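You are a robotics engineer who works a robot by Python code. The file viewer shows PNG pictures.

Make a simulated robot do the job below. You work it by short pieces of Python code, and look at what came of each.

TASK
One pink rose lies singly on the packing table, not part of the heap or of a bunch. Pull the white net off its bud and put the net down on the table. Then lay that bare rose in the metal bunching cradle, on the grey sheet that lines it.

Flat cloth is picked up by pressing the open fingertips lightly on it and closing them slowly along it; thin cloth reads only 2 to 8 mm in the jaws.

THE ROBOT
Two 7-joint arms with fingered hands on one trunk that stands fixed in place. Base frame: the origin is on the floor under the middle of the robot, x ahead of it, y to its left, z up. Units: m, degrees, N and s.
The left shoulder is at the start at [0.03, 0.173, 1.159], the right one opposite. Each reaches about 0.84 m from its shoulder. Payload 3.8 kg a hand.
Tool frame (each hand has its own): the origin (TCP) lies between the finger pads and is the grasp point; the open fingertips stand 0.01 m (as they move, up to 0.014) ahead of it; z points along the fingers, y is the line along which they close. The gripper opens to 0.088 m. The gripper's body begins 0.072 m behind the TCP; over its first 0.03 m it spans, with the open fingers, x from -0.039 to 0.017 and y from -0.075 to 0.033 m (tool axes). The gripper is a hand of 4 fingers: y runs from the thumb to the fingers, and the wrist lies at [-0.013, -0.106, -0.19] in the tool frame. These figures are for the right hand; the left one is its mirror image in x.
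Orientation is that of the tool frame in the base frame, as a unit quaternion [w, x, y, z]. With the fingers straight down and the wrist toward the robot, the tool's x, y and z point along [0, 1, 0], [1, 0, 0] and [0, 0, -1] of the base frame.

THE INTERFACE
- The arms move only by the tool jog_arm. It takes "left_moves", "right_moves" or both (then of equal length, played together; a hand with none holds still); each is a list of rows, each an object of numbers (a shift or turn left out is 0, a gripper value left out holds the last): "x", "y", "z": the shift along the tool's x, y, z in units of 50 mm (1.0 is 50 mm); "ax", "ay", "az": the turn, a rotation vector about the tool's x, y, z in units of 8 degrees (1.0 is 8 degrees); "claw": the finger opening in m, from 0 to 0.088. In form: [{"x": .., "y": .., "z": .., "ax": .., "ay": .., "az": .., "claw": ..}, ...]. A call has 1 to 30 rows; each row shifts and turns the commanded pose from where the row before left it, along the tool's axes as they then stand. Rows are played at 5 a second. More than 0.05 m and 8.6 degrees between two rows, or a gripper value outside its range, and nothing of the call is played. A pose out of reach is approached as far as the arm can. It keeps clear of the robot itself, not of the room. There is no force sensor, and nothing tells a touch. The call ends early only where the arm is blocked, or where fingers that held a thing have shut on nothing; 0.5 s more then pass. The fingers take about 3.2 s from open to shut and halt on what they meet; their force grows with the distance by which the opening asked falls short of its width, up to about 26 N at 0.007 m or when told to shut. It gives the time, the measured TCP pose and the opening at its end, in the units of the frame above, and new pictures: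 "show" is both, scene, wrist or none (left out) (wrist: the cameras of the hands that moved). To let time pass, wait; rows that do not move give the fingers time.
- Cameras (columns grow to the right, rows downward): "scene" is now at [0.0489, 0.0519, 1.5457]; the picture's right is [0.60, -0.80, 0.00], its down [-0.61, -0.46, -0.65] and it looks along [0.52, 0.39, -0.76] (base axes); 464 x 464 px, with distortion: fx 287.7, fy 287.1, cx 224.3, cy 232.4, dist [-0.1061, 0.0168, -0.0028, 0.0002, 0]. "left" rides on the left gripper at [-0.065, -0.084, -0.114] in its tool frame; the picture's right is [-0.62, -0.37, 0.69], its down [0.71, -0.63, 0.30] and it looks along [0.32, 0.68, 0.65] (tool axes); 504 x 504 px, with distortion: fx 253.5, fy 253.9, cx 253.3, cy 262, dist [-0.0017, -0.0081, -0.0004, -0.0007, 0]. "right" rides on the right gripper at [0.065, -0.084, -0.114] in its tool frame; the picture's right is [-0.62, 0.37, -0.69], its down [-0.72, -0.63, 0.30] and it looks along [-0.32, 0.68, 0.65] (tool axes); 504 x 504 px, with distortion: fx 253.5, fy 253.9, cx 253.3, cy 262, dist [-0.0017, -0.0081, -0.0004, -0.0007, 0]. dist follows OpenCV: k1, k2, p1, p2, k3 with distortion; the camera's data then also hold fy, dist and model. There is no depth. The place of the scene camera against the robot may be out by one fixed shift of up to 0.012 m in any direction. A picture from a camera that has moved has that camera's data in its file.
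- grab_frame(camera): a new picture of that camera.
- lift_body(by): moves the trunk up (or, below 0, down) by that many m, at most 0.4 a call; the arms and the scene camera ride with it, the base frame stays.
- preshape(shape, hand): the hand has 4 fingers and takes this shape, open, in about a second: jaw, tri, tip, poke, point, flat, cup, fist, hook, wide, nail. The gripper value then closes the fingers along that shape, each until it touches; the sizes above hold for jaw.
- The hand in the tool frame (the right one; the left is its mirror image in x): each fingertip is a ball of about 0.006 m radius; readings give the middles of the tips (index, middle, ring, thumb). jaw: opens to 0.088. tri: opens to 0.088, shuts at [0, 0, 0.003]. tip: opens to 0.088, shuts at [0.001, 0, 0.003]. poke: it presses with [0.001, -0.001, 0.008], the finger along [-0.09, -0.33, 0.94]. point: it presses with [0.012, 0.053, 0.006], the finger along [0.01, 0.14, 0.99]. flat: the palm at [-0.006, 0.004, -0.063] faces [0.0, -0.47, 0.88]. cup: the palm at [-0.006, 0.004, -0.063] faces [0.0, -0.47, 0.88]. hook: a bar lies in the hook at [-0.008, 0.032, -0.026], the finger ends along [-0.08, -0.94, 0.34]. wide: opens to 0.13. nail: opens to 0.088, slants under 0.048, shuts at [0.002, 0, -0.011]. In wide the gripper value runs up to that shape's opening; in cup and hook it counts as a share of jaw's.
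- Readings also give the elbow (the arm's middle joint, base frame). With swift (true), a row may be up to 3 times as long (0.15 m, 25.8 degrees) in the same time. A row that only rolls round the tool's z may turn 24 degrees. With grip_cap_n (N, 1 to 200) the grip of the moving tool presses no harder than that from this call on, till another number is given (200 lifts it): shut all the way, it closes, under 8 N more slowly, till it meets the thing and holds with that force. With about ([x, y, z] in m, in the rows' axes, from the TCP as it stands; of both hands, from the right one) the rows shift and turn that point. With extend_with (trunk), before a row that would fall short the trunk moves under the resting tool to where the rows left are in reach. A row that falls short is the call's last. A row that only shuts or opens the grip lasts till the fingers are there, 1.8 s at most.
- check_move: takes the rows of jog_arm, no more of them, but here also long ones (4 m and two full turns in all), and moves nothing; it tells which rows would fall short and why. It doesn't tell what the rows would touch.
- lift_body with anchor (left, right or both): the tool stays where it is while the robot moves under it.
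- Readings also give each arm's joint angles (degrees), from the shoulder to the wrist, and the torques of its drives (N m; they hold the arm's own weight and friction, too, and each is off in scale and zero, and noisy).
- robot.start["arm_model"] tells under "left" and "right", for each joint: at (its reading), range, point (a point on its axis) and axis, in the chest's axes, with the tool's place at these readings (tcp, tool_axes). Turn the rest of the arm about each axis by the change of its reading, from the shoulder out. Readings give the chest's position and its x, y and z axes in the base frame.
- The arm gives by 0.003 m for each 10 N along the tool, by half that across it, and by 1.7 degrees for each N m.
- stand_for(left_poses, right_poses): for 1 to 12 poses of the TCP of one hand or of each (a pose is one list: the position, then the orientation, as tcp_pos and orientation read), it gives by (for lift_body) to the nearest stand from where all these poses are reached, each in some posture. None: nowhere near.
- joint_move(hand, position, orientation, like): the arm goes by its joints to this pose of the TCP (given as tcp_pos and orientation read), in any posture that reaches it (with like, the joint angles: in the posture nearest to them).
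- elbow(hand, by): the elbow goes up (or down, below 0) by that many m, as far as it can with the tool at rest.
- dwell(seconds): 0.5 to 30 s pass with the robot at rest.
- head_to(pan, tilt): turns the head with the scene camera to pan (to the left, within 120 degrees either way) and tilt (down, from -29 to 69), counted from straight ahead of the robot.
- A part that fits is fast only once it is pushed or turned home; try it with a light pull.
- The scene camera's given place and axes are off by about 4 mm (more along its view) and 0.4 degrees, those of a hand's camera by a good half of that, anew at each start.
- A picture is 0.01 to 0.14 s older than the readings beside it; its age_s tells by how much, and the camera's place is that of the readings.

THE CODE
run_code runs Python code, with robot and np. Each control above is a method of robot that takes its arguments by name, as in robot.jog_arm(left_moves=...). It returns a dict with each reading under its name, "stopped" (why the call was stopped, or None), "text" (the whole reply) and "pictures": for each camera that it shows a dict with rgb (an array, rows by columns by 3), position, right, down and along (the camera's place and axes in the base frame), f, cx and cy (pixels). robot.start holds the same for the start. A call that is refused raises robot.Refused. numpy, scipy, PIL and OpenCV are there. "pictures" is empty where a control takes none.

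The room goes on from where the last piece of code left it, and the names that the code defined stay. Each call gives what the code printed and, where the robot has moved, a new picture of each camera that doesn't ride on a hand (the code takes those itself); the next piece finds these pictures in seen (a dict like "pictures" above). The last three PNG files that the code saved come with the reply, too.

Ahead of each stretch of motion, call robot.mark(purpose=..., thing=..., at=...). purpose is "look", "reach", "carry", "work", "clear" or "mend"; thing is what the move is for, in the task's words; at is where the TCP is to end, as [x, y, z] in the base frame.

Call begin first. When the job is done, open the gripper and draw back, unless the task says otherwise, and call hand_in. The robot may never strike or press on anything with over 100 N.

Request:
begin()

```text
The code runs in /workdir/runs/start0.
clock: 0.0
left_tcp_pos: [0.4223, 0.4181, 1.1101]
left_orientation: [0.0, 0.707, 0.707, 0.0]
left_gripper_width: 0.0874
left_shape: jaw
left_fingertips: [[-0.0049, 0.0492, 0.002], [0.0092, 0.0501, 0.0034], [0.0232, 0.051, -0.0001], [-0.0001, -0.05, 0.0011]]
left_joint angles: [28.4, 4.6, -6.1, 111.0, 17.0, 24.4, -53.9]
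left_joint torques: [-2.16, -9.17, 1.62, -5.68, 0.1, -0.16, 0.1]
left_elbow: [0.0816, 0.312, 1.4478]
right_tcp_pos: [0.4961, 0.0343, 1.0814]
right_orientation: [0.0, 0.707, 0.707, -0.001]
right_gripper_width: 0.0875
right_shape: jaw
right_fingertips: [[0.0055, 0.0491, 0.0016], [-0.0092, 0.0502, 0.0034], [-0.0227, 0.05, 0.0003], [0.0, -0.0494, 0.0004]]
right_joint angles: [-41.7, 34.2, -13.1, 107.6, -63.9, 29.6, 80.3]
right_joint torques: [-2.45, -7.3, 0.66, -4.65, -0.13, -0.09, 0.12]
right_elbow: [0.1916, -0.1346, 1.4362]
trunk travel left (down, up): [-0.165, 0.425]
chest position: [-0.0007, 0.0005, 1.158]
chest axes: [[1.0, 0.0004, -0.0002], [-0.0004, 1.0, -0.0001], [0.0002, 0.0001, 1.0]]
head pan, tilt: [37.0, 49.7]
at 0 s; pictures: scene
```

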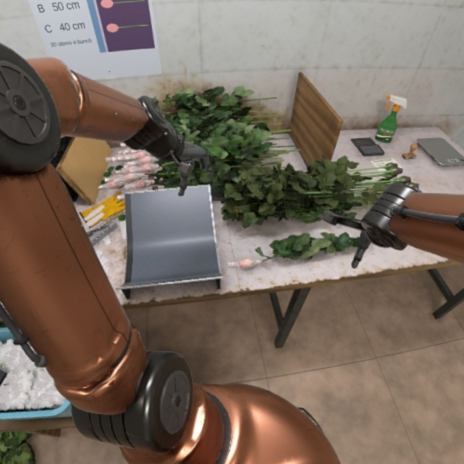

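```python
from PIL import Image
import cv2, json
print(robot.start.keys())
print(robot.start["arm_model"])
P={}
for c in ["scene","left","right"]:
    r=robot.grab_frame(camera=c)
    p=r["pictures"][c]; P[c]=p
    print(c,{k:v for k,v in p.items() if k!='rgb'})
    Image.fromarray(p['rgb']).resize((p['rgb'].shape[1]*2,p['rgb'].shape[0]*2),Image.LANCZOS).save(f"{c}.png")
```

```text
dict_keys(['stopped', 'text', 'clock', 'left_tcp_pos', 'left_orientation', 'left_gripper_width', 'left_shape', 'left_fingertips', 'left_joint angles', 'left_joint torques', 'left_elbow', 'right_tcp_pos', 'right_orientation', 'right_gripper_width', 'right_shape', 'right_fingertips', 'right_joint angles', 'right_joint torques', 'right_elbow', 'trunk travel left (down, up)', 'chest position', 'chest axes', 'head pan, tilt', 'pictures', 'arm_model'])
{'left': {'at': [28.37, 4.57, -6.07, 111.01, 16.97, 24.39, -53.94], 'range': [[-129.0, 129.0], [-84.0, 118.0], [-147.0, 147.0], [2.0, 147.0], [-164.0, 164.0], [-115.0, 115.0], [-172.0, 172.0]], 'point': [[0.0298, 0.1191, -0.1483], [0.0297, 0.1733, 0.0003], [0.0365, 0.2098, 0.0896], [0.0814, 0.3128, 0.2885], [0.1649, 0.3635, 0.2604], [0.3151, 0.4311, 0.1429], [0.3572, 0.4311, 0.087]], 'axis': [[-0.0002, 0.3428, 0.9394], [-0.4751, 0.8266, -0.3017], [-0.0699, -0.3772, -0.9235], [-0.5652, 0.7778, -0.275], [-0.7423, -0.3341, 0.5808], [-0.6457, 0.5885, -0.4866], [-0.602, -0.0003, 0.7985]], 'slides': [False, False, False, False, False, False, False], 'tcp': [0.4211, 0.4185, -0.0469], 'tool_axes': [[-0.0003, 1.0, 0.0001], [1.0, 0.0003, 0.0003], [0.0003, 0.0001, -1.0]]}, 'right': {'at': [-41.74, 34.25, -13.1, 107.62, -63.93, 29.58, 80.34], 'range': [[-129.0, 129.0], [-84.0, 118.0], [-147.0, 147.0], [2.0, 147.0], [-164.0, 164.0], [-115.0, 115.0], [-172.0, 172.0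]], 'point': [[0.0298, -0.1193, -0.1483], [0.0297, -0.1736, 0.0002], [0.0703, -0.167, 0.0878], [0.1917, -0.1326, 0.2782], [0.2701, -0.0782, 0.2433], [0.3894, 0.0203, 0.1129], [0.4316, 0.0203, 0.057]], 'axis': [[0.0002, 0.343, -0.9393], [-0.6658, 0.7009, 0.2558], [0.4197, 0.0684, 0.9051], [-0.5086, 0.8436, 0.1722], [0.5895, 0.4869, -0.6446], [-0.7873, 0.1674, -0.5935], [0.602, 0.0003, -0.7985]], 'slides': [False, False, False, False, False, False, False], 'tcp': [0.4954, 0.0329, -0.0769], 'tool_axes': [[-0.0005, 1.0, 0.0], [1.0, 0.0005, 0.0002], [0.0002, 0.0, -1.0]]}}
scene {'position': array([0.0489, 0.0519, 1.5457]), 'right': array([ 0.6027, -0.798 ,  0.    ]), 'down': array([-0.6085, -0.4596, -0.647 ]), 'along': array([ 0.5162,  0.39  , -0.7625]), 'f': 287.7, 'cx': 224.3, 'cy': 232.4, 'fy': 287.1, 'dist': array([-0.1061,  0.0168, -0.0028,  0.0002,  0.    ]), 'model': 'radial', 'age_s': 0.083}
left {'position': array([0.3368, 0.3548, 1.2253]), 'right': array([-0.3688, -0.6201, -0.6925]), 'down': array([-0.6301,  0.7144, -0.3042]), 'along': array([ 0.6834,  0.3242, -0.6542]), 'f': 253.5, 'cx': 253.3, 'cy': 262.0, 'fy': 253.9, 'dist': array([-0.0017, -0.0081, -0.0004, -0.0007,  0.    ]), 'model': 'radial', 'age_s': 0.076}
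right {'position': array([0.4123, 0.0975, 1.1949]), 'right': array([ 0.3696, -0.619 ,  0.6931]), 'down': array([-0.6294, -0.7155, -0.3033]), 'along': array([ 0.6836, -0.3242, -0.654 ]), 'f': 253.5, 'cx': 253.3, 'cy': 262.0, 'fy': 253.9, 'dist': array([-0.0017, -0.0081, -0.0004, -0.0007,  0.    ]), 'model': 'radial', 'age_s': 0.067}
at 0 s; pictures: scene.png, left.png, right.png
```

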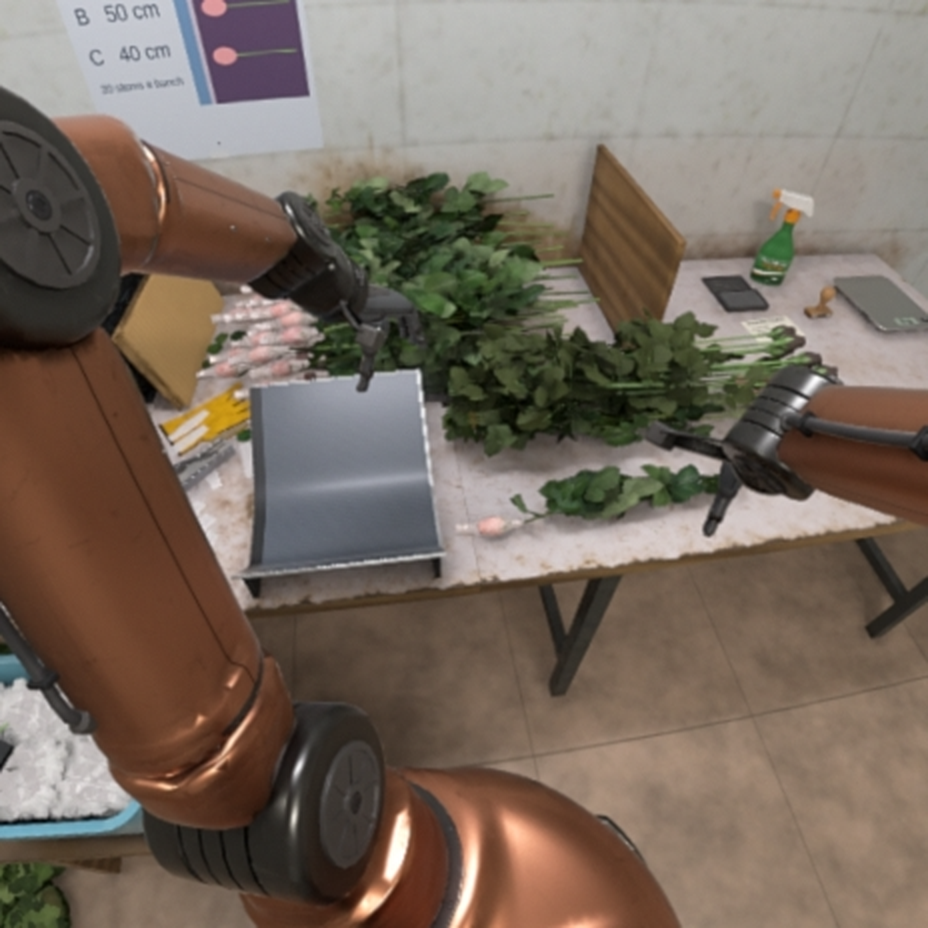

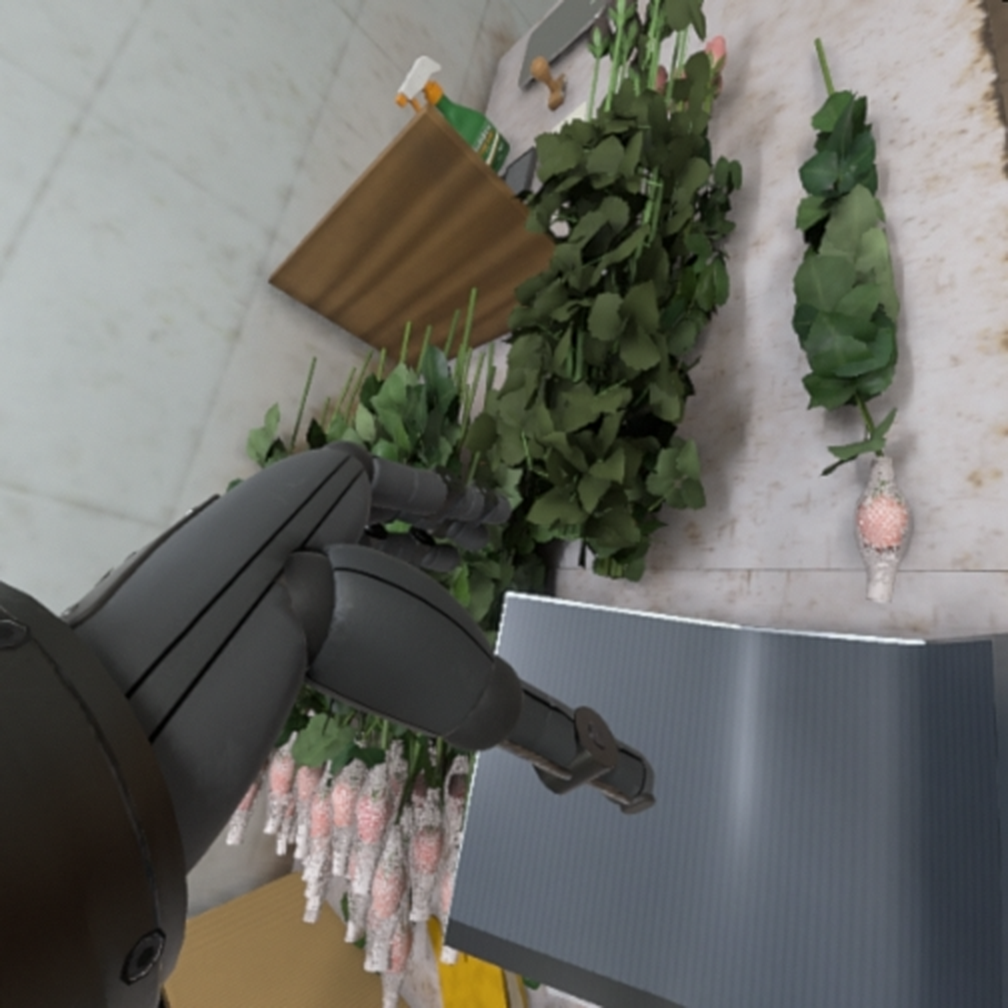

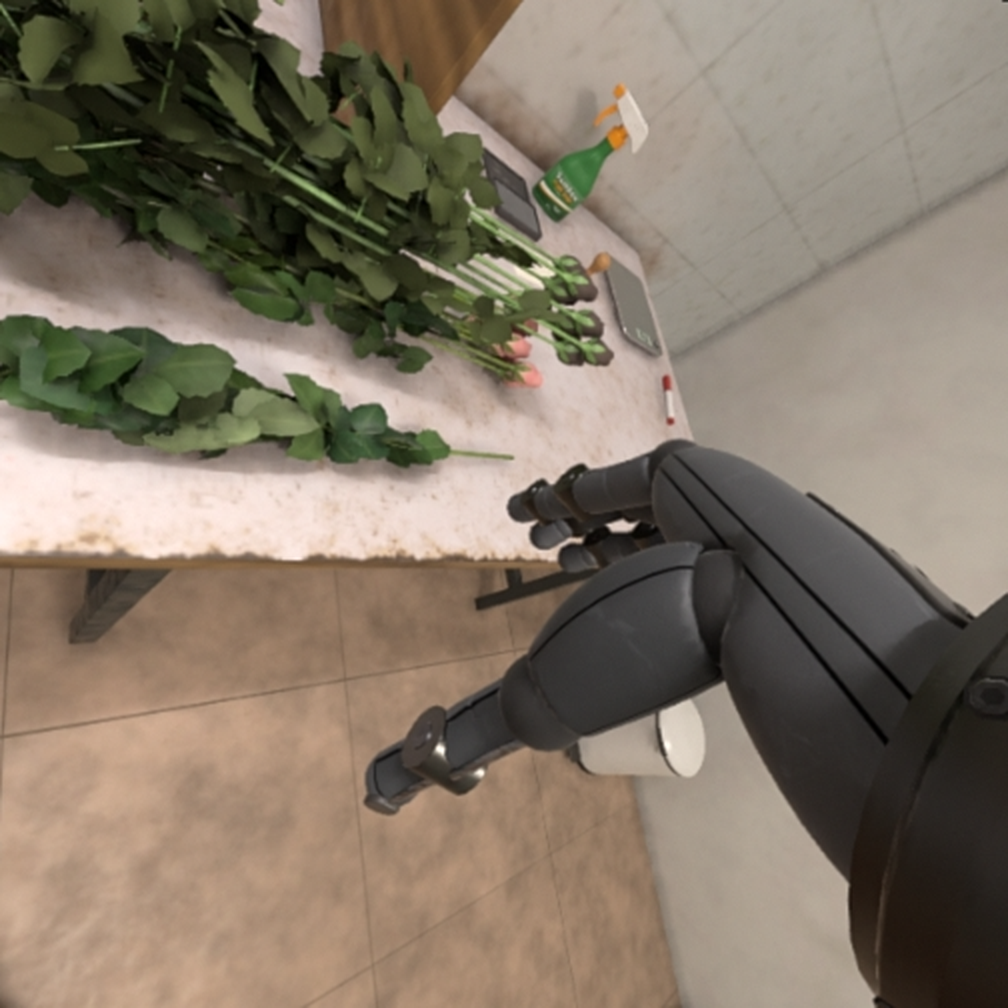

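```python
from scipy.spatial.transform import Rotation as Rot
def K(p): return np.array([[p['f'],0,p['cx']],[0,p['fy'],p['cy']],[0,0,1.]])
def Rc(p): return np.array([p['right'],p['down'],p['along']]).T
def ray(p,u,v):
    n=cv2.undistortPoints(np.array([[[u,v]]],float),K(p),np.array(p['dist'],float))[0,0]
    d=Rc(p)@np.array([n[0],n[1],1.]); return np.array(p['position']),d/np.linalg.norm(d)
def proj(p,X):
    X=np.atleast_2d(np.array(X,float)); c=(X-p['position'])@Rc(p)
    return cv2.projectPoints(c,np.zeros(3),np.zeros(3),K(p),np.array(p['dist'],float))[0][:,0]
def onz(p,u,v,z):
    o,d=ray(p,u,v); return o+d*(z-o[2])/d[2]
def tri(obs):
    A=np.zeros((3,3));b=np.zeros(3);rs=[ray(*o) for o in obs]
    for o,d in rs:
        M=np.eye(3)-np.outer(d,d);A+=M;b+=M@o
    X=np.linalg.solve(A,b)
    return X,[round(float(np.linalg.norm(np.cross(X-o,d))),4) for o,d in rs]
from PIL import ImageDraw
def crop(p,box,s,name,grid=10,pts=None):
    x0,y0,x1,y1=box
    im=Image.fromarray(p['rgb']).crop(box).resize(((x1-x0)*s,(y1-y0)*s),Image.BICUBIC)
    d=ImageDraw.Draw(im)
    if grid:
        for x in range((x0//grid+1)*grid,x1,grid):
            X=(x-x0+.5)*s; d.line([X,0,X,8],fill='yellow'); d.text((X-8,9),str(x),fill='yellow')
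        for y in range((y0//grid+1)*grid,y1,grid):
            Y=(y-y0+.5)*s; d.line([0,Y,8,Y],fill='yellow'); d.text((10,Y-5),str(y),fill='yellow')
    if pts is not None:
        for u,v in pts:
            X=(u-x0+.5)*s;Y=(v-y0+.5)*s; d.ellipse([X-3,Y-3,X+3,Y+3],outline='red')
    im.save(name)
np.set_printoptions(precision=4,suppress=True)
crop(P['scene'],(210,225,310,300),10,'a.png')
crop(P['left'],(390,190,490,320),8,'b.png')
crop(P['scene'],(100,160,250,320),6,'c.png')
```

```text
at 0 s; pictures: a.png, b.png, c.png
```

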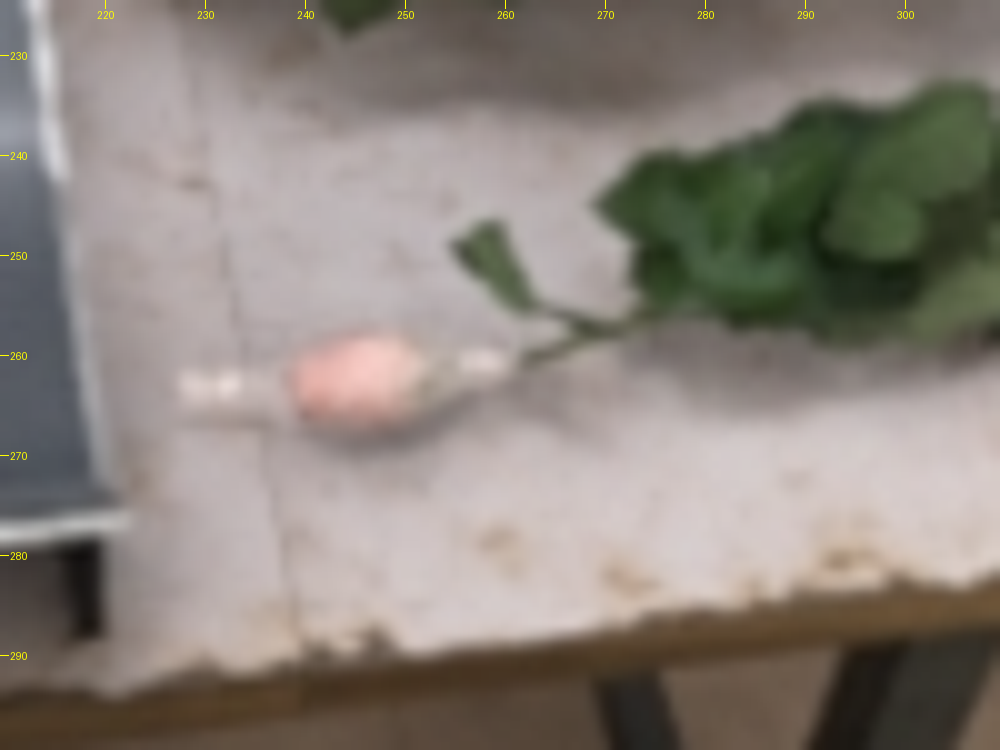

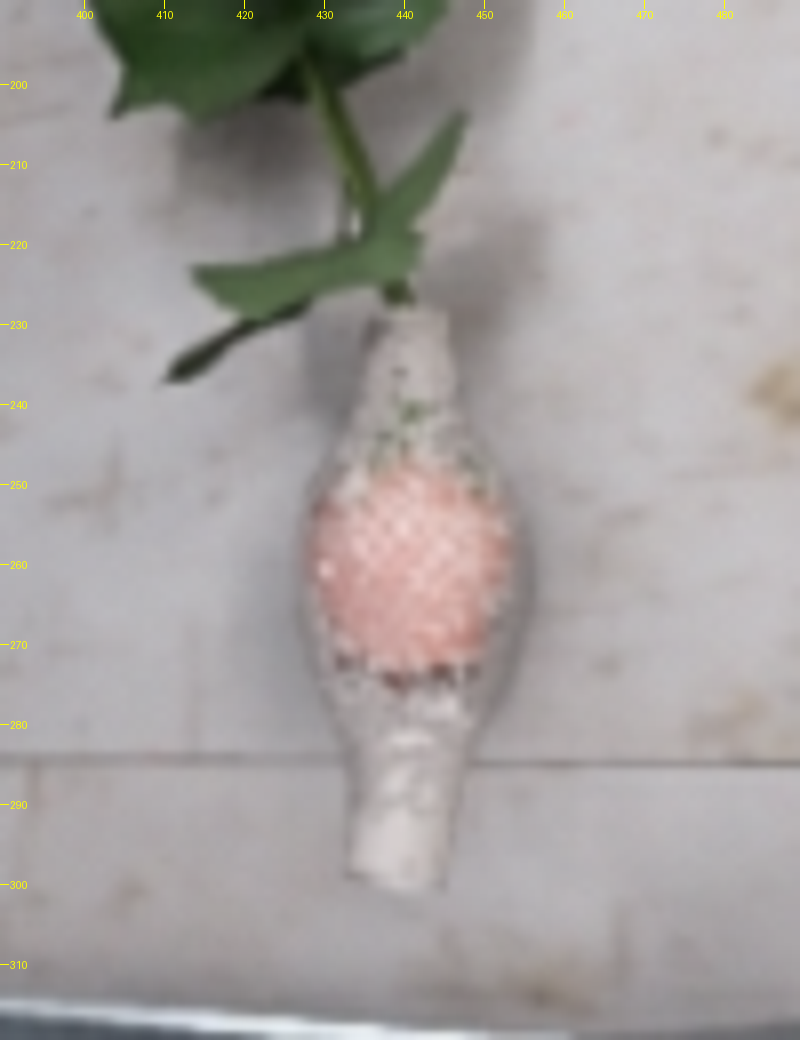

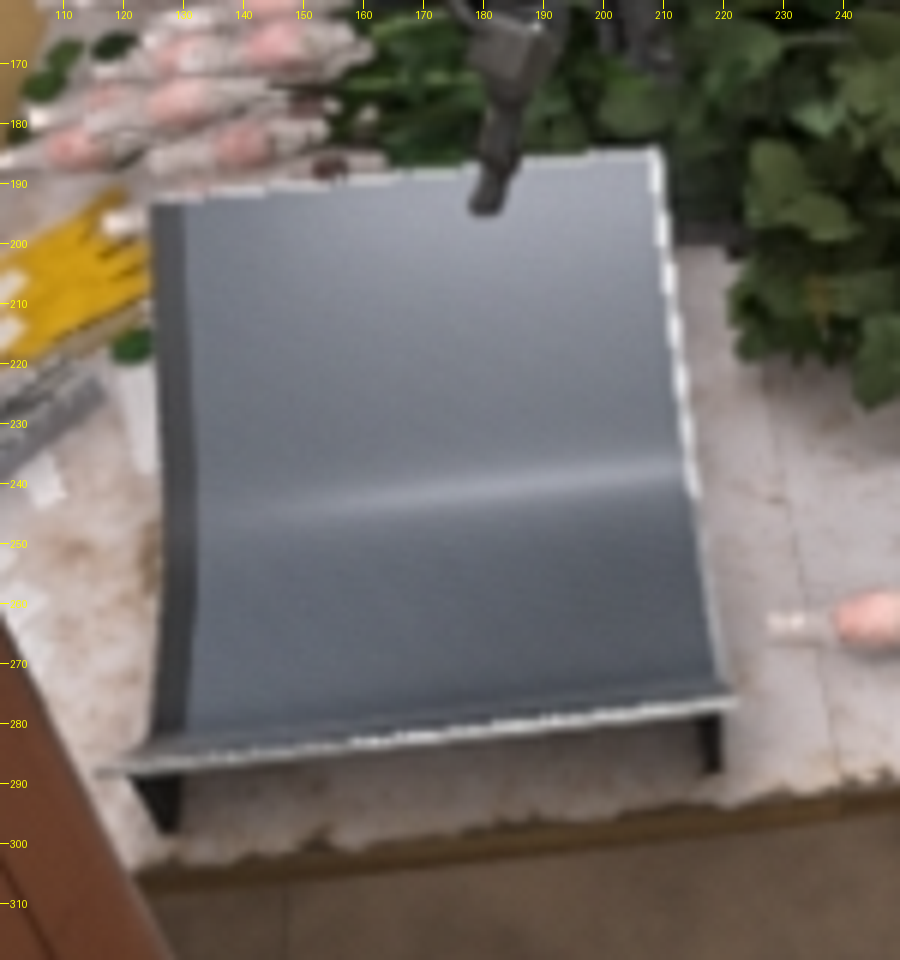

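```python
S,L,R_=P['scene'],P['left'],P['right']
print('bud',tri([(S,245.3,262.6),(L,440.7,260.5)]))
print('tail',tri([(S,227.3,263.3),(L,439.5,299.5)]))
print('netbase',tri([(S,261,260.7),(L,440,228)]))
print('stemend',tri([(R_,256.5,228.7),(L,409,19.5)]))
print('cradle far right',tri([(S,209.5,184),(L,252.5,295.5)]))
print('cradle far left',tri([(S,124,192.5),(L,221.5,473)]))
print('stain',tri([(S,259.5,279),(L,488,238.5)]))
crop(L,(360,0,504,210),5,'a.png')
crop(R_,(0,130,280,300),4,'b.png',grid=20)
crop(L,(200,270,504,504),3,'c.png',grid=20)
```

```text
bud (array([0.4862, 0.3036, 0.8094]), [0.0023, 0.0023])
tail (array([0.4463, 0.344 , 0.817 ]), [0.0028, 0.0028])
netbase (array([0.5221, 0.2685, 0.8085]), [0.002, 0.002])
stemend (array([ 0.9219, -0.0605,  0.7923]), [0.0019, 0.0019])
cradle far right (array([0.6234, 0.5524, 0.9015]), [0.004, 0.004])
cradle far left (array([0.4173, 0.75  , 0.9049]), [0.0035, 0.0035])
stain (array([0.4761, 0.2424, 0.7858]), [0.0024, 0.0024])
at 0 s; pictures: a.png, b.png, c.png
```

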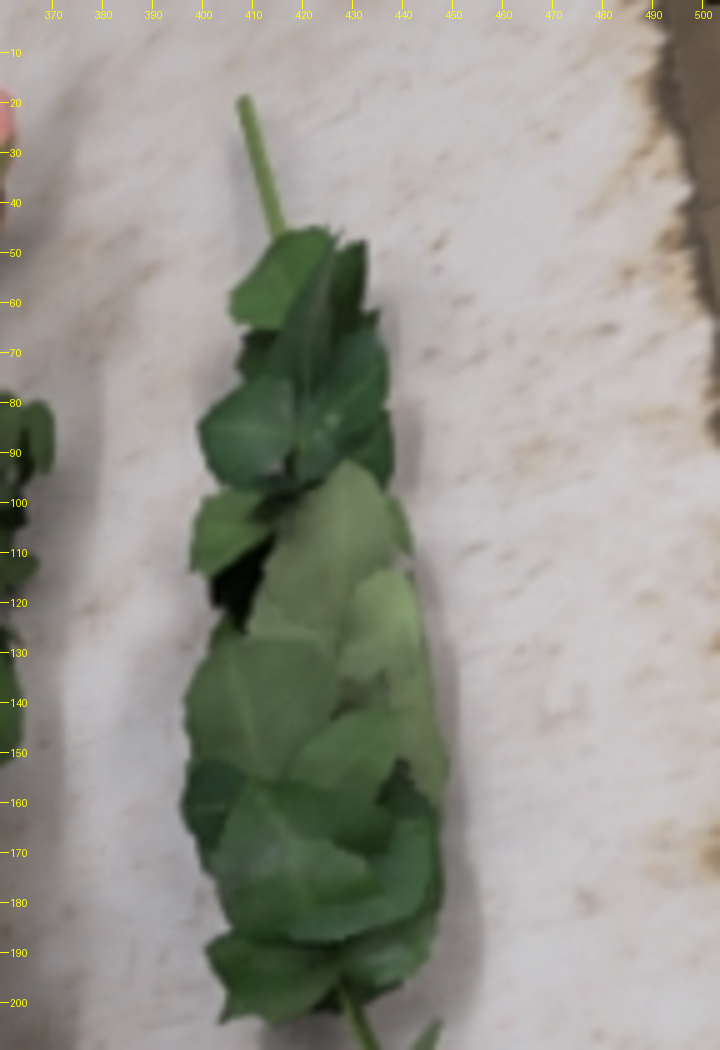

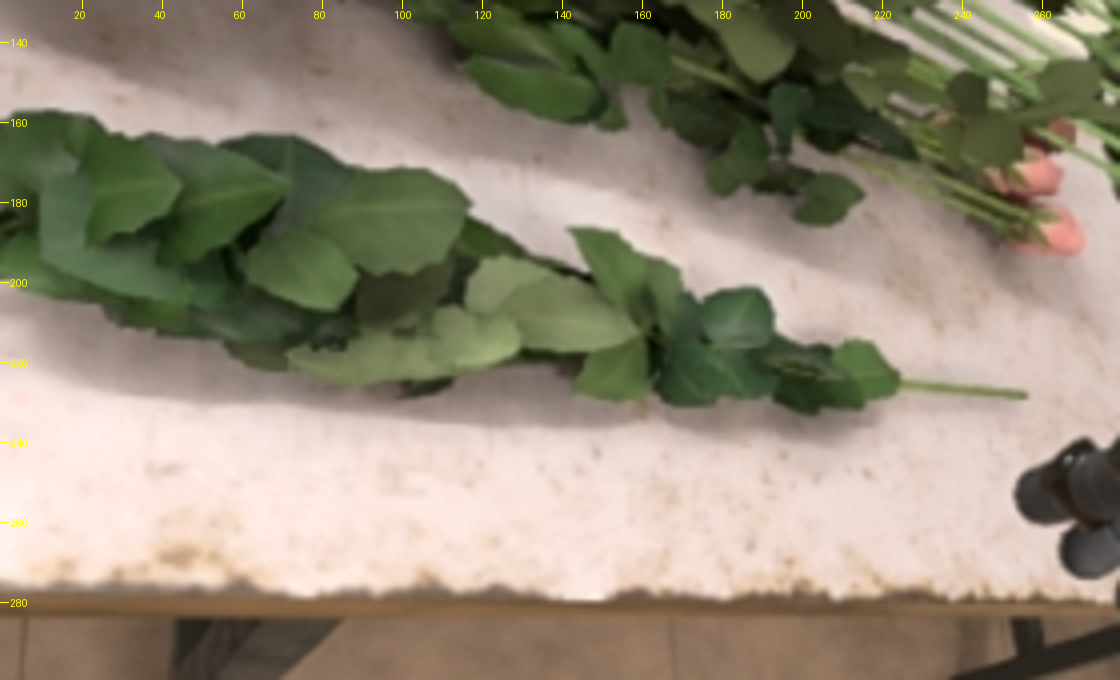

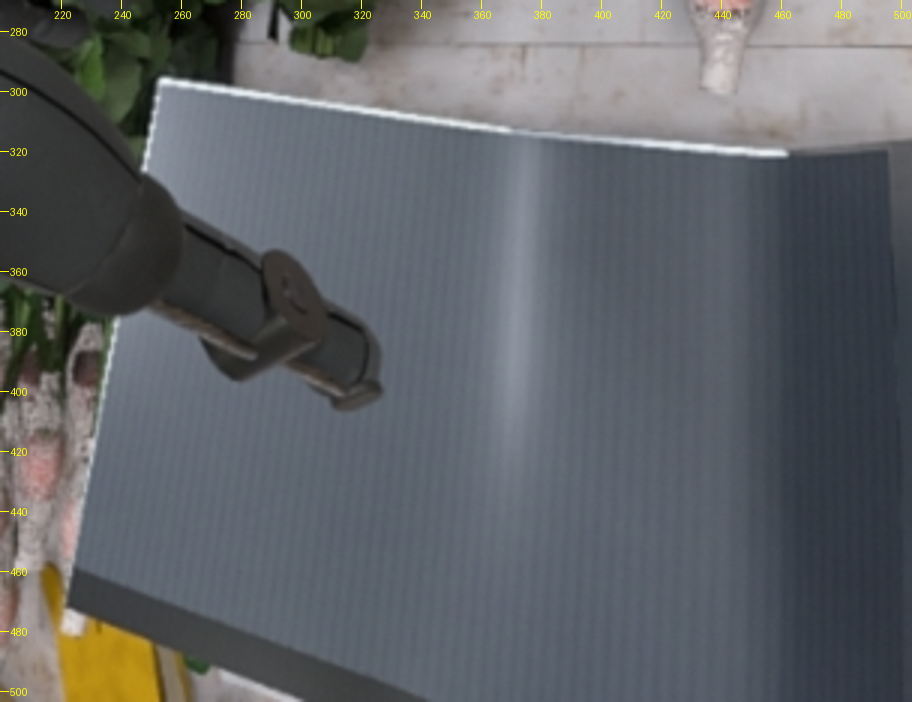

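```python
zt=0.788
e=[onz(S,125,304,zt),onz(S,222,294,zt),onz(S,300,283.5,zt),onz(S,440,262,zt)]
print(e)
e2=[onz(R_,0,277,zt),onz(R_,150,279.5,zt),onz(R_,270,279.5,zt)]
print(e2)
d=e[3]-e[0]; print(np.degrees(np.arctan2(d[1],d[0]))); d=e2[2]-e2[0]; print(np.degrees(np.arctan2(d[1],d[0])))
a=onz(L,285,284,zt);b=onz(L,500,285.3,zt); d=a-b;print('seam',a,b,np.degrees(np.arctan2(d[1],d[0]))-90)
print('seam S',onz(S,231,243,zt),onz(S,239,287,zt))
th=np.radians(-43.8); U=np.array([np.cos(th),np.sin(th),0]); V=np.array([-np.sin(th),np.cos(th),0]); Z=np.array([0,0,1.])
def uvz(X): X=np.array(X); return np.array([X@U,X@V,X[2]])
def W(u,v,z): return u*U+v*V+z*Z
def ortho(p,z,ur,vr,s=1000,name='o.png'):
    us=np.arange(ur[0],ur[1],1/s); vs=np.arange(vr[1],vr[0],-1/s)
    uu,vv=np.meshgrid(us,vs); X=uu[...,None]*U+vv[...,None]*V+z*Z
    q=proj(p,X.reshape(-1,3)).reshape(uu.shape+(2,)).astype(np.float32)
    c=(X-p['position'])@Rc(p); bad=(c[...,2]<0.01)|(np.hypot(c[...,0],c[...,1])>1.6*c[...,2])
    im=cv2.remap(p['rgb'],q[...,0],q[...,1],cv2.INTER_CUBIC); im[bad]=0
    im=Image.fromarray(im); d=ImageDraw.Draw(im)
    st=0.05 if s<2500 else 0.01
    for u in np.arange(np.ceil(ur[0]/st)*st,ur[1],st):
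        x=(u-ur[0])*s; d.line([x,0,x,8],fill='red'); d.text((x-10,10),f"{u:.2f}",fill='red')
    for v in np.arange(np.ceil(vr[0]/st)*st,vr[1],st):
        y=(vr[1]-v)*s; d.line([0,y,8,y],fill='red'); d.text((10,y-5),f"{v:.2f}",fill='red')
    if name: im.save(name)
    return im
for k,n in ((S,'a'),(L,'b'),(R_,'c')): ortho(k,zt,(-0.4,0.8),(0.35,0.95),1000,n+'.png')
for n,X in dict(bud=[0.4862, 0.3036, 0.8094],tail=[0.4463, 0.344 , 0.817 ],nb=[0.5221, 0.2685, 0.8085],end=[ 0.9219, -0.0605,  0.7923],cfr=[0.6234, 0.5524, 0.9015],cfl=[0.4173, 0.75  , 0.9049],ls=[.03,.173,1.159],rs=[.03,-.173,1.159]).items(): print(n,uvz(X))
```

```text
[array([0.17  , 0.5044, 0.788 ]), array([0.3679, 0.3014, 0.788 ]), array([0.5374, 0.1335, 0.788 ]), array([ 0.8928, -0.2198,  0.788 ])]
[array([0.4935, 0.1736, 0.788 ]), array([0.6204, 0.0459, 0.788 ]), array([ 0.842 , -0.1704,  0.788 ])]
-45.056501029891265
-44.629455756149916
seam [0.6689 0.5307 0.788 ] [0.4206 0.2844 0.788 ] -45.225860302364524
seam S [0.5381 0.3934 0.788 ] [0.4172 0.2751 0.788 ]
bud [0.1408 0.5556 0.8094]
tail [0.084  0.5572 0.817 ]
nb [0.191  0.5552 0.8085]
end [0.7073 0.5944 0.7923]
cfr [0.0676 0.8302 0.9015]
cfl [-0.2179  0.8302  0.9049]
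ls [-0.0981  0.1456  1.159 ]
rs [ 0.1414 -0.1041  1.159 ]
at 0 s; pictures: a.png, b.png, c.png
```

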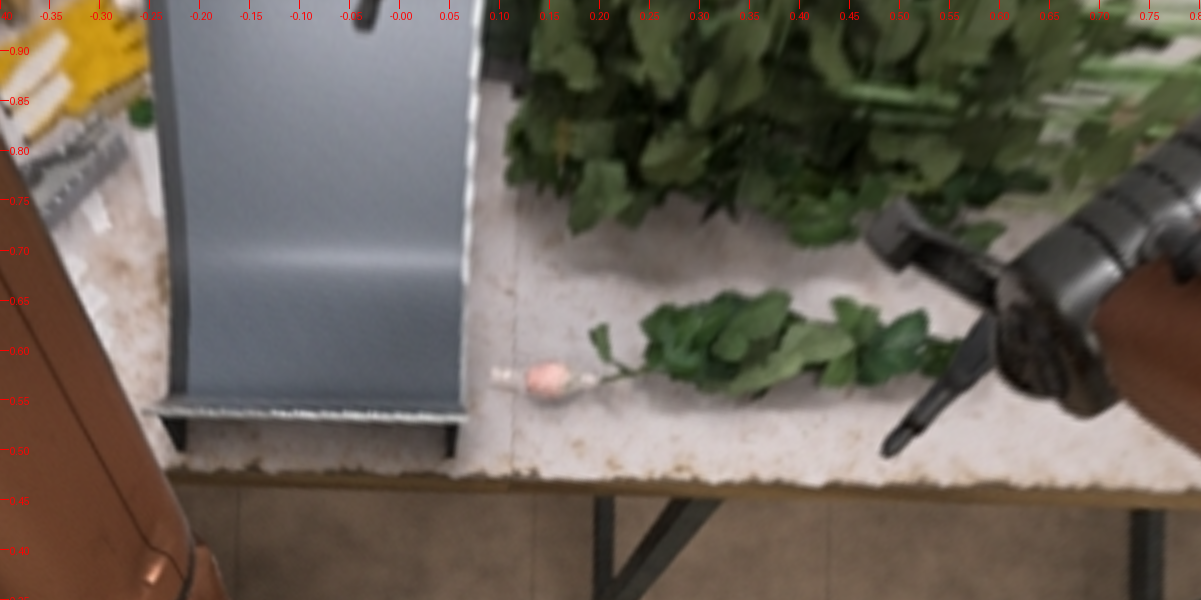

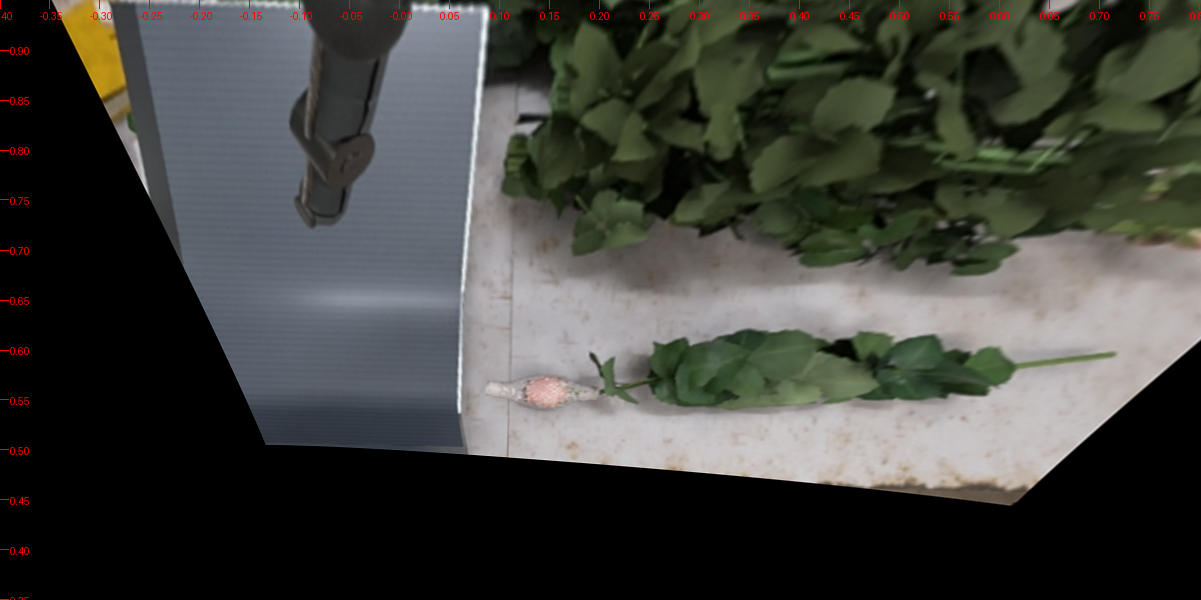

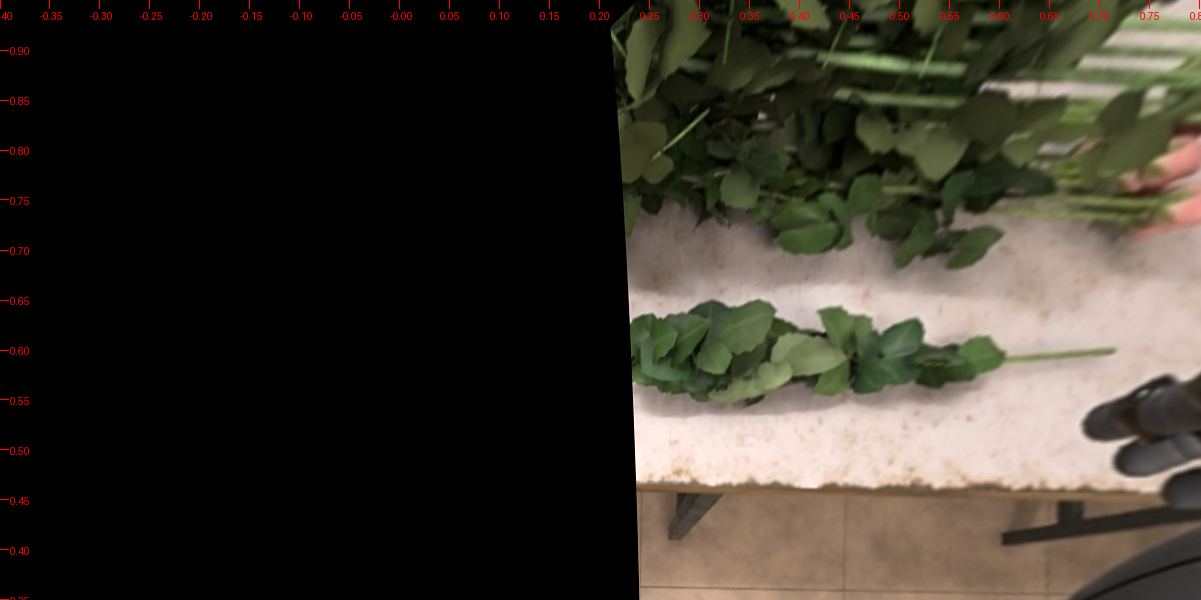

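```python
th=np.radians(-45); U=np.array([np.cos(th),np.sin(th),0]); V=np.array([-np.sin(th),np.cos(th),0])
def enh(im):
    a=np.array(im).astype(float); g=a[...,2]; g=g-cv2.GaussianBlur(g,(0,0),12); return np.clip(128+g*6,0,255).astype(np.uint8)
ims=[enh(ortho(k,0.788,(0.22,0.8),(0.45,0.58),2000,None)) for k in (S,L,R_)]
Image.fromarray(np.vstack(ims)).save('a.png')
for n,X in dict(bud=[0.4862, 0.3036, 0.8094],tail=[0.4463, 0.344 , 0.817 ],nb=[0.5221, 0.2685, 0.8085],end=[ 0.9219, -0.0605,  0.7923],cfr=[0.6234, 0.5524, 0.9015],cfl=[0.4173, 0.75  , 0.9049],ls=[.03,.173,1.159],rs=[.03,-.173,1.159],S=S['position'],L=L['position'],R=R_['position']).items(): print(n,uvz(X))
# profile of cradle's left edge
cu=np.array([0.6234-0.4173,0.5524-0.75,0]);cu/=np.linalg.norm(cu)
def onplane(p,u,v,n,X0):
    o,d=ray(p,u,v); return o+d*((np.array(X0)-o)@n)/(d@n)
for px in [(124,192.5),(124.7,205),(125.3,220),(126,235),(126.5,245),(126.5,255),(126,265),(125,275),(123.5,282),(119,286),(115.5,288)]:
    print(px,uvz(onplane(S,*px,cu,[0.4173,0.75,0.9])))
print('near right',uvz(onplane(S,222,276.5,cu,[0.6234,0.5524,0.9])),uvz(onz(S,222,276.5,0.903)),uvz(onz(S,115.5,288,0.903)))
print('feet',uvz(onz(S,218,288.5,.788)),uvz(onz(S,127.5,298.5,.788)))
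crop(S,(105,180,155,305),8,'b.png')
```

```text
bud [0.1291 0.5585 0.8094]
tail [0.0723 0.5588 0.817 ]
nb [0.1793 0.559  0.8085]
end [0.6947 0.6091 0.7923]
cfr [0.0502 0.8314 0.9015]
cfl [-0.2353  0.8254  0.9049]
ls [-0.1011  0.1435  1.159 ]
rs [ 0.1435 -0.1011  1.159 ]
S [-0.0021  0.0713  1.5457]
L [-0.0127  0.489   1.2253]
R [0.2226 0.3605 1.1949]
(124, 192.5) [-0.2352  0.8244  0.9102]
(124.7, 205) [-0.2344  0.7845  0.8904]
(125.3, 220) [-0.2334  0.735   0.8703]
(126, 235) [-0.2324  0.6876  0.8505]
(126.5, 245) [-0.2317  0.6569  0.8376]
(126.5, 255) [-0.231   0.6227  0.8304]
(126, 265) [-0.2302  0.5861  0.8288]
(125, 275) [-0.2294  0.548   0.8325]
(123.5, 282) [-0.2288  0.518   0.8425]
(119, 286) [-0.2281  0.4833  0.8797]
(115.5, 288) [-0.2276  0.462   0.9063]
near right [0.0563 0.543  0.7716] [0.0464 0.4629 0.903 ] [-0.2288  0.464   0.903 ]
feet [0.0377 0.4932 0.788 ] [-0.2302  0.4941  0.788 ]
at 0 s; pictures: a.png, b.png
```

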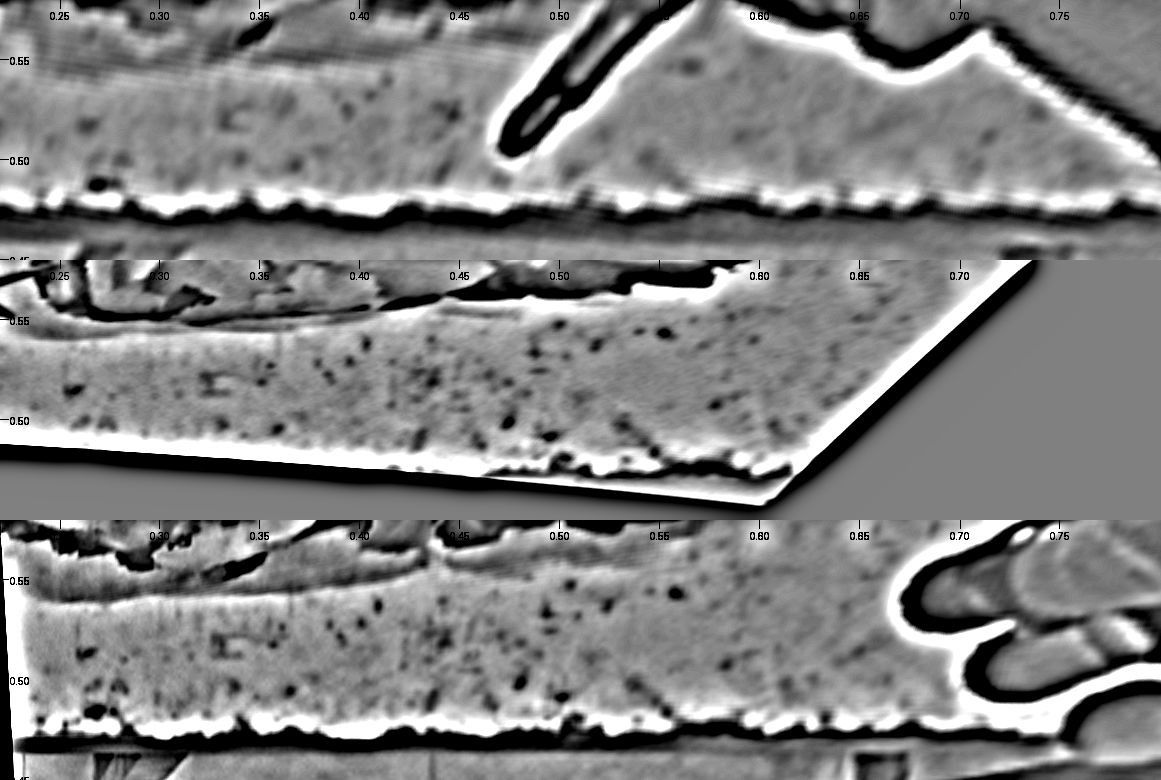

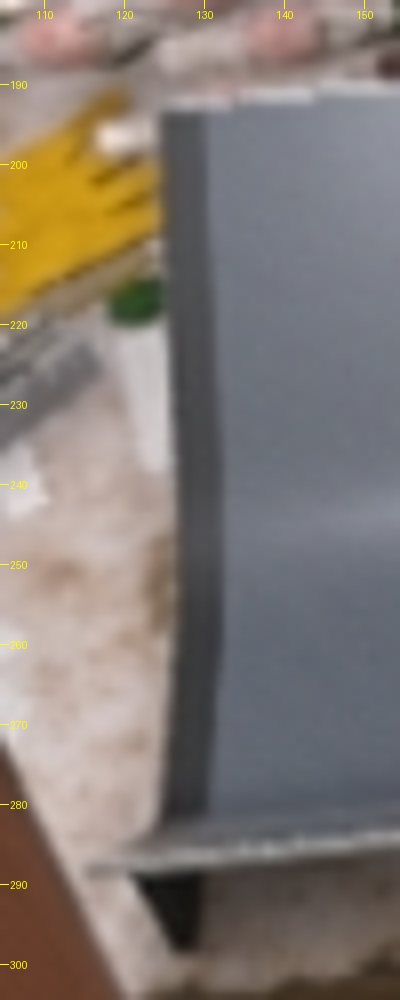

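```python
from scipy.spatial.transform import Slerp
def q2R(q): return Rot.from_quat([q[1],q[2],q[3],q[0]])
def R2q(R): q=R.as_quat(); return [float(q[3]),float(q[0]),float(q[1]),float(q[2])]
R0=Rot.from_matrix(np.array([[0,1,0],[1,0,0],[0,0,-1.]]).T)
def ori(yaw,fwd=0,side=0):
    # yaw relative to table frame; fwd: fingers lean to +V; side: fingers lean to +U
    return Rot.from_euler('z',45+yaw,degrees=True)*Rot.from_euler('y',-fwd,degrees=True)*Rot.from_euler('x',-side,degrees=True)*R0
print([uvz(c) for c in ori(0,10,15).as_matrix().T])
st=robot.start
def pose(h,r=None):
    r=r or st; return np.array(r[h+'_tcp_pos']),q2R(r[h+'_orientation'])
def rows_from(p0,Ra,path,claws=None):
    rows=[];p=p0;R=Ra
    for i,(p1,R1) in enumerate(path):
        d=R.inv().apply(p1-p)/0.05; a=np.degrees((R.inv()*R1).as_rotvec())/8
        row=dict(x=float(d[0]),y=float(d[1]),z=float(d[2]),ax=float(a[0]),ay=float(a[1]),az=float(a[2]))
        if claws is not None and claws[i] is not None: row['claw']=float(claws[i])
        rows.append(row);p=p1;R=R1
    return rows
def ease(n):
    t=np.arange(1,n+1)/n; return 0.35*t+0.65*(0.5-0.5*np.cos(np.pi*t))
def bez(pts,s):
    pts=[np.array(p,float) for p in pts]
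    while len(pts)>1: pts=[a*(1-s)+b*s for a,b in zip(pts[:-1],pts[1:])]
    return pts[0]
def mkpath(p0,Ra,p1,Rb,n,via=()):
    sl=Slerp([0,1],Rot.concatenate([Ra,Rb]))
    return [(bez([p0,*via,p1],s),sl(min(s,1.0))) for s in ease(n)]
for px in [(428,197),(432,206.5),(436,216),(439.3,226.5)]: print(uvz(onz(L,*px,0.806)))
for px in [(262,260.3),(267,259),(273,256.8)]: print('S',uvz(onz(S,*px,0.806)))
g=W(0.235,0.569,0.806); Rg=ori(11,8,-12)
pl=W(-0.075,0.585,0.85); Rp=ori(6,10,-12)
hold=W(0.335,0.569,0.89)
print(robot.stand_for(right_poses=[list(map(float,g))+R2q(Rg),list(map(float,hold))+R2q(Rg),list(map(float,pl))+R2q(Rp)])['text'])
p0,Ra=pose('right')
print(robot.check_move(right_moves=rows_from(p0,Ra,[(g+[0,0,.1],Rg),(g,Rg),(hold,Rg),(pl+[0,0,.06],Rp),(pl,Rp)]))['text'])
p0,Ra=pose('left'); Rl=ori(0,5,15)
print(robot.check_move(left_moves=rows_from(p0,Ra,[(W(0.12,0.56,0.96),Rl),(W(0.18,0.56,0.89),Rl),(W(0.05,0.56,0.89),Rl),(W(0.11,0.56,0.81),Rl)]))['text'])
```

```text
[array([-0.9659,  0.0449, -0.2549]), array([-0.    ,  0.9848,  0.1736]), array([ 0.2588,  0.1677, -0.9513])]
[0.234  0.5737 0.806 ]
[0.2161 0.5684 0.806 ]
[0.1989 0.5634 0.806 ]
[0.1809 0.5595 0.806 ]
S [0.1853 0.5631 0.806 ]
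S [0.202  0.5657 0.806 ]
S [0.2227 0.5713 0.806 ]
by: None
every row is in reach
right fingertips at the last pose, as now bent (base frame): [[0.387, 0.507, 0.858], [0.398, 0.499, 0.854], [0.409, 0.49, 0.854], [0.329, 0.428, 0.84]]
every row is in reach
left fingertips at the last pose, as now bent (base frame): [[0.511, 0.35, 0.815], [0.503, 0.36, 0.81], [0.493, 0.37, 0.809], [0.438, 0.283, 0.806]]
at 0 s; pictures: scene
```

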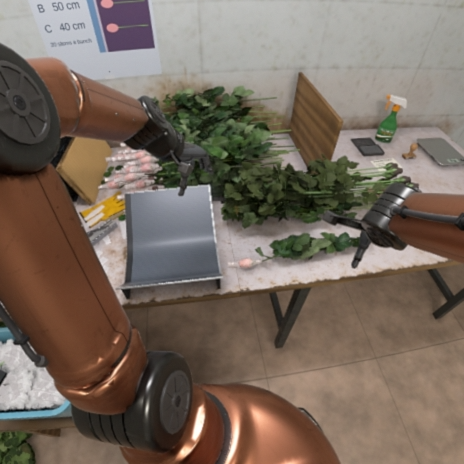

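```python
def P7(p,R): return list(map(float,p))+R2q(R)
AM=robot.start['arm_model']
def fk(h,q,chest=np.array([0,0,1.158])):
    m=AM[h]; R=Rot.identity(); t=np.zeros(3); pts=[]
    for i in range(7):
        pt=np.array(m['point'][i]); pts.append(R.apply(pt)+t+chest)
        Ri=Rot.from_rotvec(np.array(m['axis'][i])*np.radians(q[i]-m['at'][i]))
        t=R.apply(pt-Ri.apply(pt))+t; R=R*Ri
    return R.apply(m['tcp'])+t+chest, R*Rot.from_matrix(np.array(m['tool_axes']).T), pts
for e in (2,10,20,30,45,60):
    q=list(AM['right']['at']); q[3]=e; _,_,pts=fk('right',q); print(e,np.linalg.norm(pts[5]-pts[1]))
def wd(p,R,dz=0): return np.linalg.norm(p+R.apply([-0.013,-0.106,-0.19])-[0.03,-0.173,1.159+dz])
for n,p,R in (('g',g,Rg),('hold',hold,Rg),('pl',pl,Rp),('pl2',pl,ori(10,15,-15)),('pl3',pl+0.03*U,ori(10,15,-15)),('pl4',pl+0.06*U,ori(10,15,-15))):
    print(n,wd(p,R),robot.stand_for(right_poses=[P7(p,R)])['text'])
```

```text
2 0.6210844357344263
10 0.6237773837139559
20 0.6228766445728585
30 0.6172429999105417
45 0.6000224061734795
60 0.5725543319624367
g 0.6062670685353152 by: -0.1
hold 0.6219519399669267 by: None
pl 0.5950783917452551 by: -0.1
pl2 0.5885225030285137 by: -0.1
pl3 0.5825345129297297 by: -0.1
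pl4 0.5780434074856384 by: -0.1
at 0 s; pictures: scene
```

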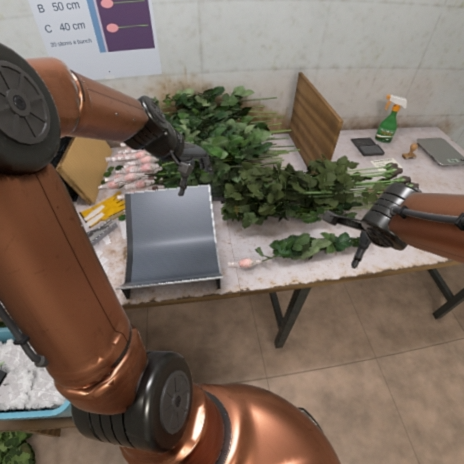

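```python
LOG=[]
def go(left=None,right=None,show='none',**kw):
    global st
    a={}
    if left is not None: a['left_moves']=left
    if right is not None: a['right_moves']=right
    st=robot.jog_arm(show=show,**a,**kw); LOG.append(st)
    print('t',st['clock'],'stopped',st['stopped'],'chest',st['chest position'])
    for h in ('left','right'):
        print(h,uvz(st[h+'_tcp_pos']),'w',st[h+'_gripper_width'],'q',st[h+'_joint angles'])
    return st
def snap(cams=('scene','left','right'),save=('left','right')):
    out={}
    for c in cams:
        p=robot.grab_frame(camera=c)['pictures'][c]; out[c]=p
        if c in save: Image.fromarray(p['rgb']).resize((p['rgb'].shape[1]*2,p['rgb'].shape[0]*2),Image.LANCZOS).save(f"{c}.png")
    return out
g=W(0.232,0.573,0.806); Rg=ori(15,15,-10)
pre=g-0.085*Rg.apply([0,0,1]); print(uvz(pre),wd(pre,Rg),wd(g,Rg))
p0,Ra=pose('right'); n=12
rows=rows_from(p0,Ra,mkpath(p0,Ra,pre,Rg,n,via=[pre-0.08*Rg.apply([0,0,1])]),np.linspace(0.084,0.036,n))
c=robot.check_move(right_moves=rows)['text']; print(c)
if c.startswith('every row'):
    robot.mark(purpose='reach',thing='stem of the single pink rose',at=list(map(float,g)))
    go(right=rows)
    P1=snap()
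```

```text
[0.2519 0.5559 0.8869] 0.5706208766732105 0.6022604194798342
every row is in reach
right fingertips at the last pose, as now bent (base frame): [[0.59, 0.258, 0.899], [0.603, 0.253, 0.896], [0.615, 0.245, 0.896], [0.547, 0.173, 0.873]]
t 3.0 stopped None chest [-0.0007, 0.0006, 1.1579]
left [0.003  0.5946 1.1097] w 0.0874 q [28.4, 4.6, -6.1, 111.0, 17.0, 24.4, -54.0]
right [0.2523 0.5552 0.8865] w 0.0349 q [-27.8, 81.7, -16.2, 61.1, -97.0, -33.5, 76.6]
at 3 s; pictures: scene, left.png, right.png
```

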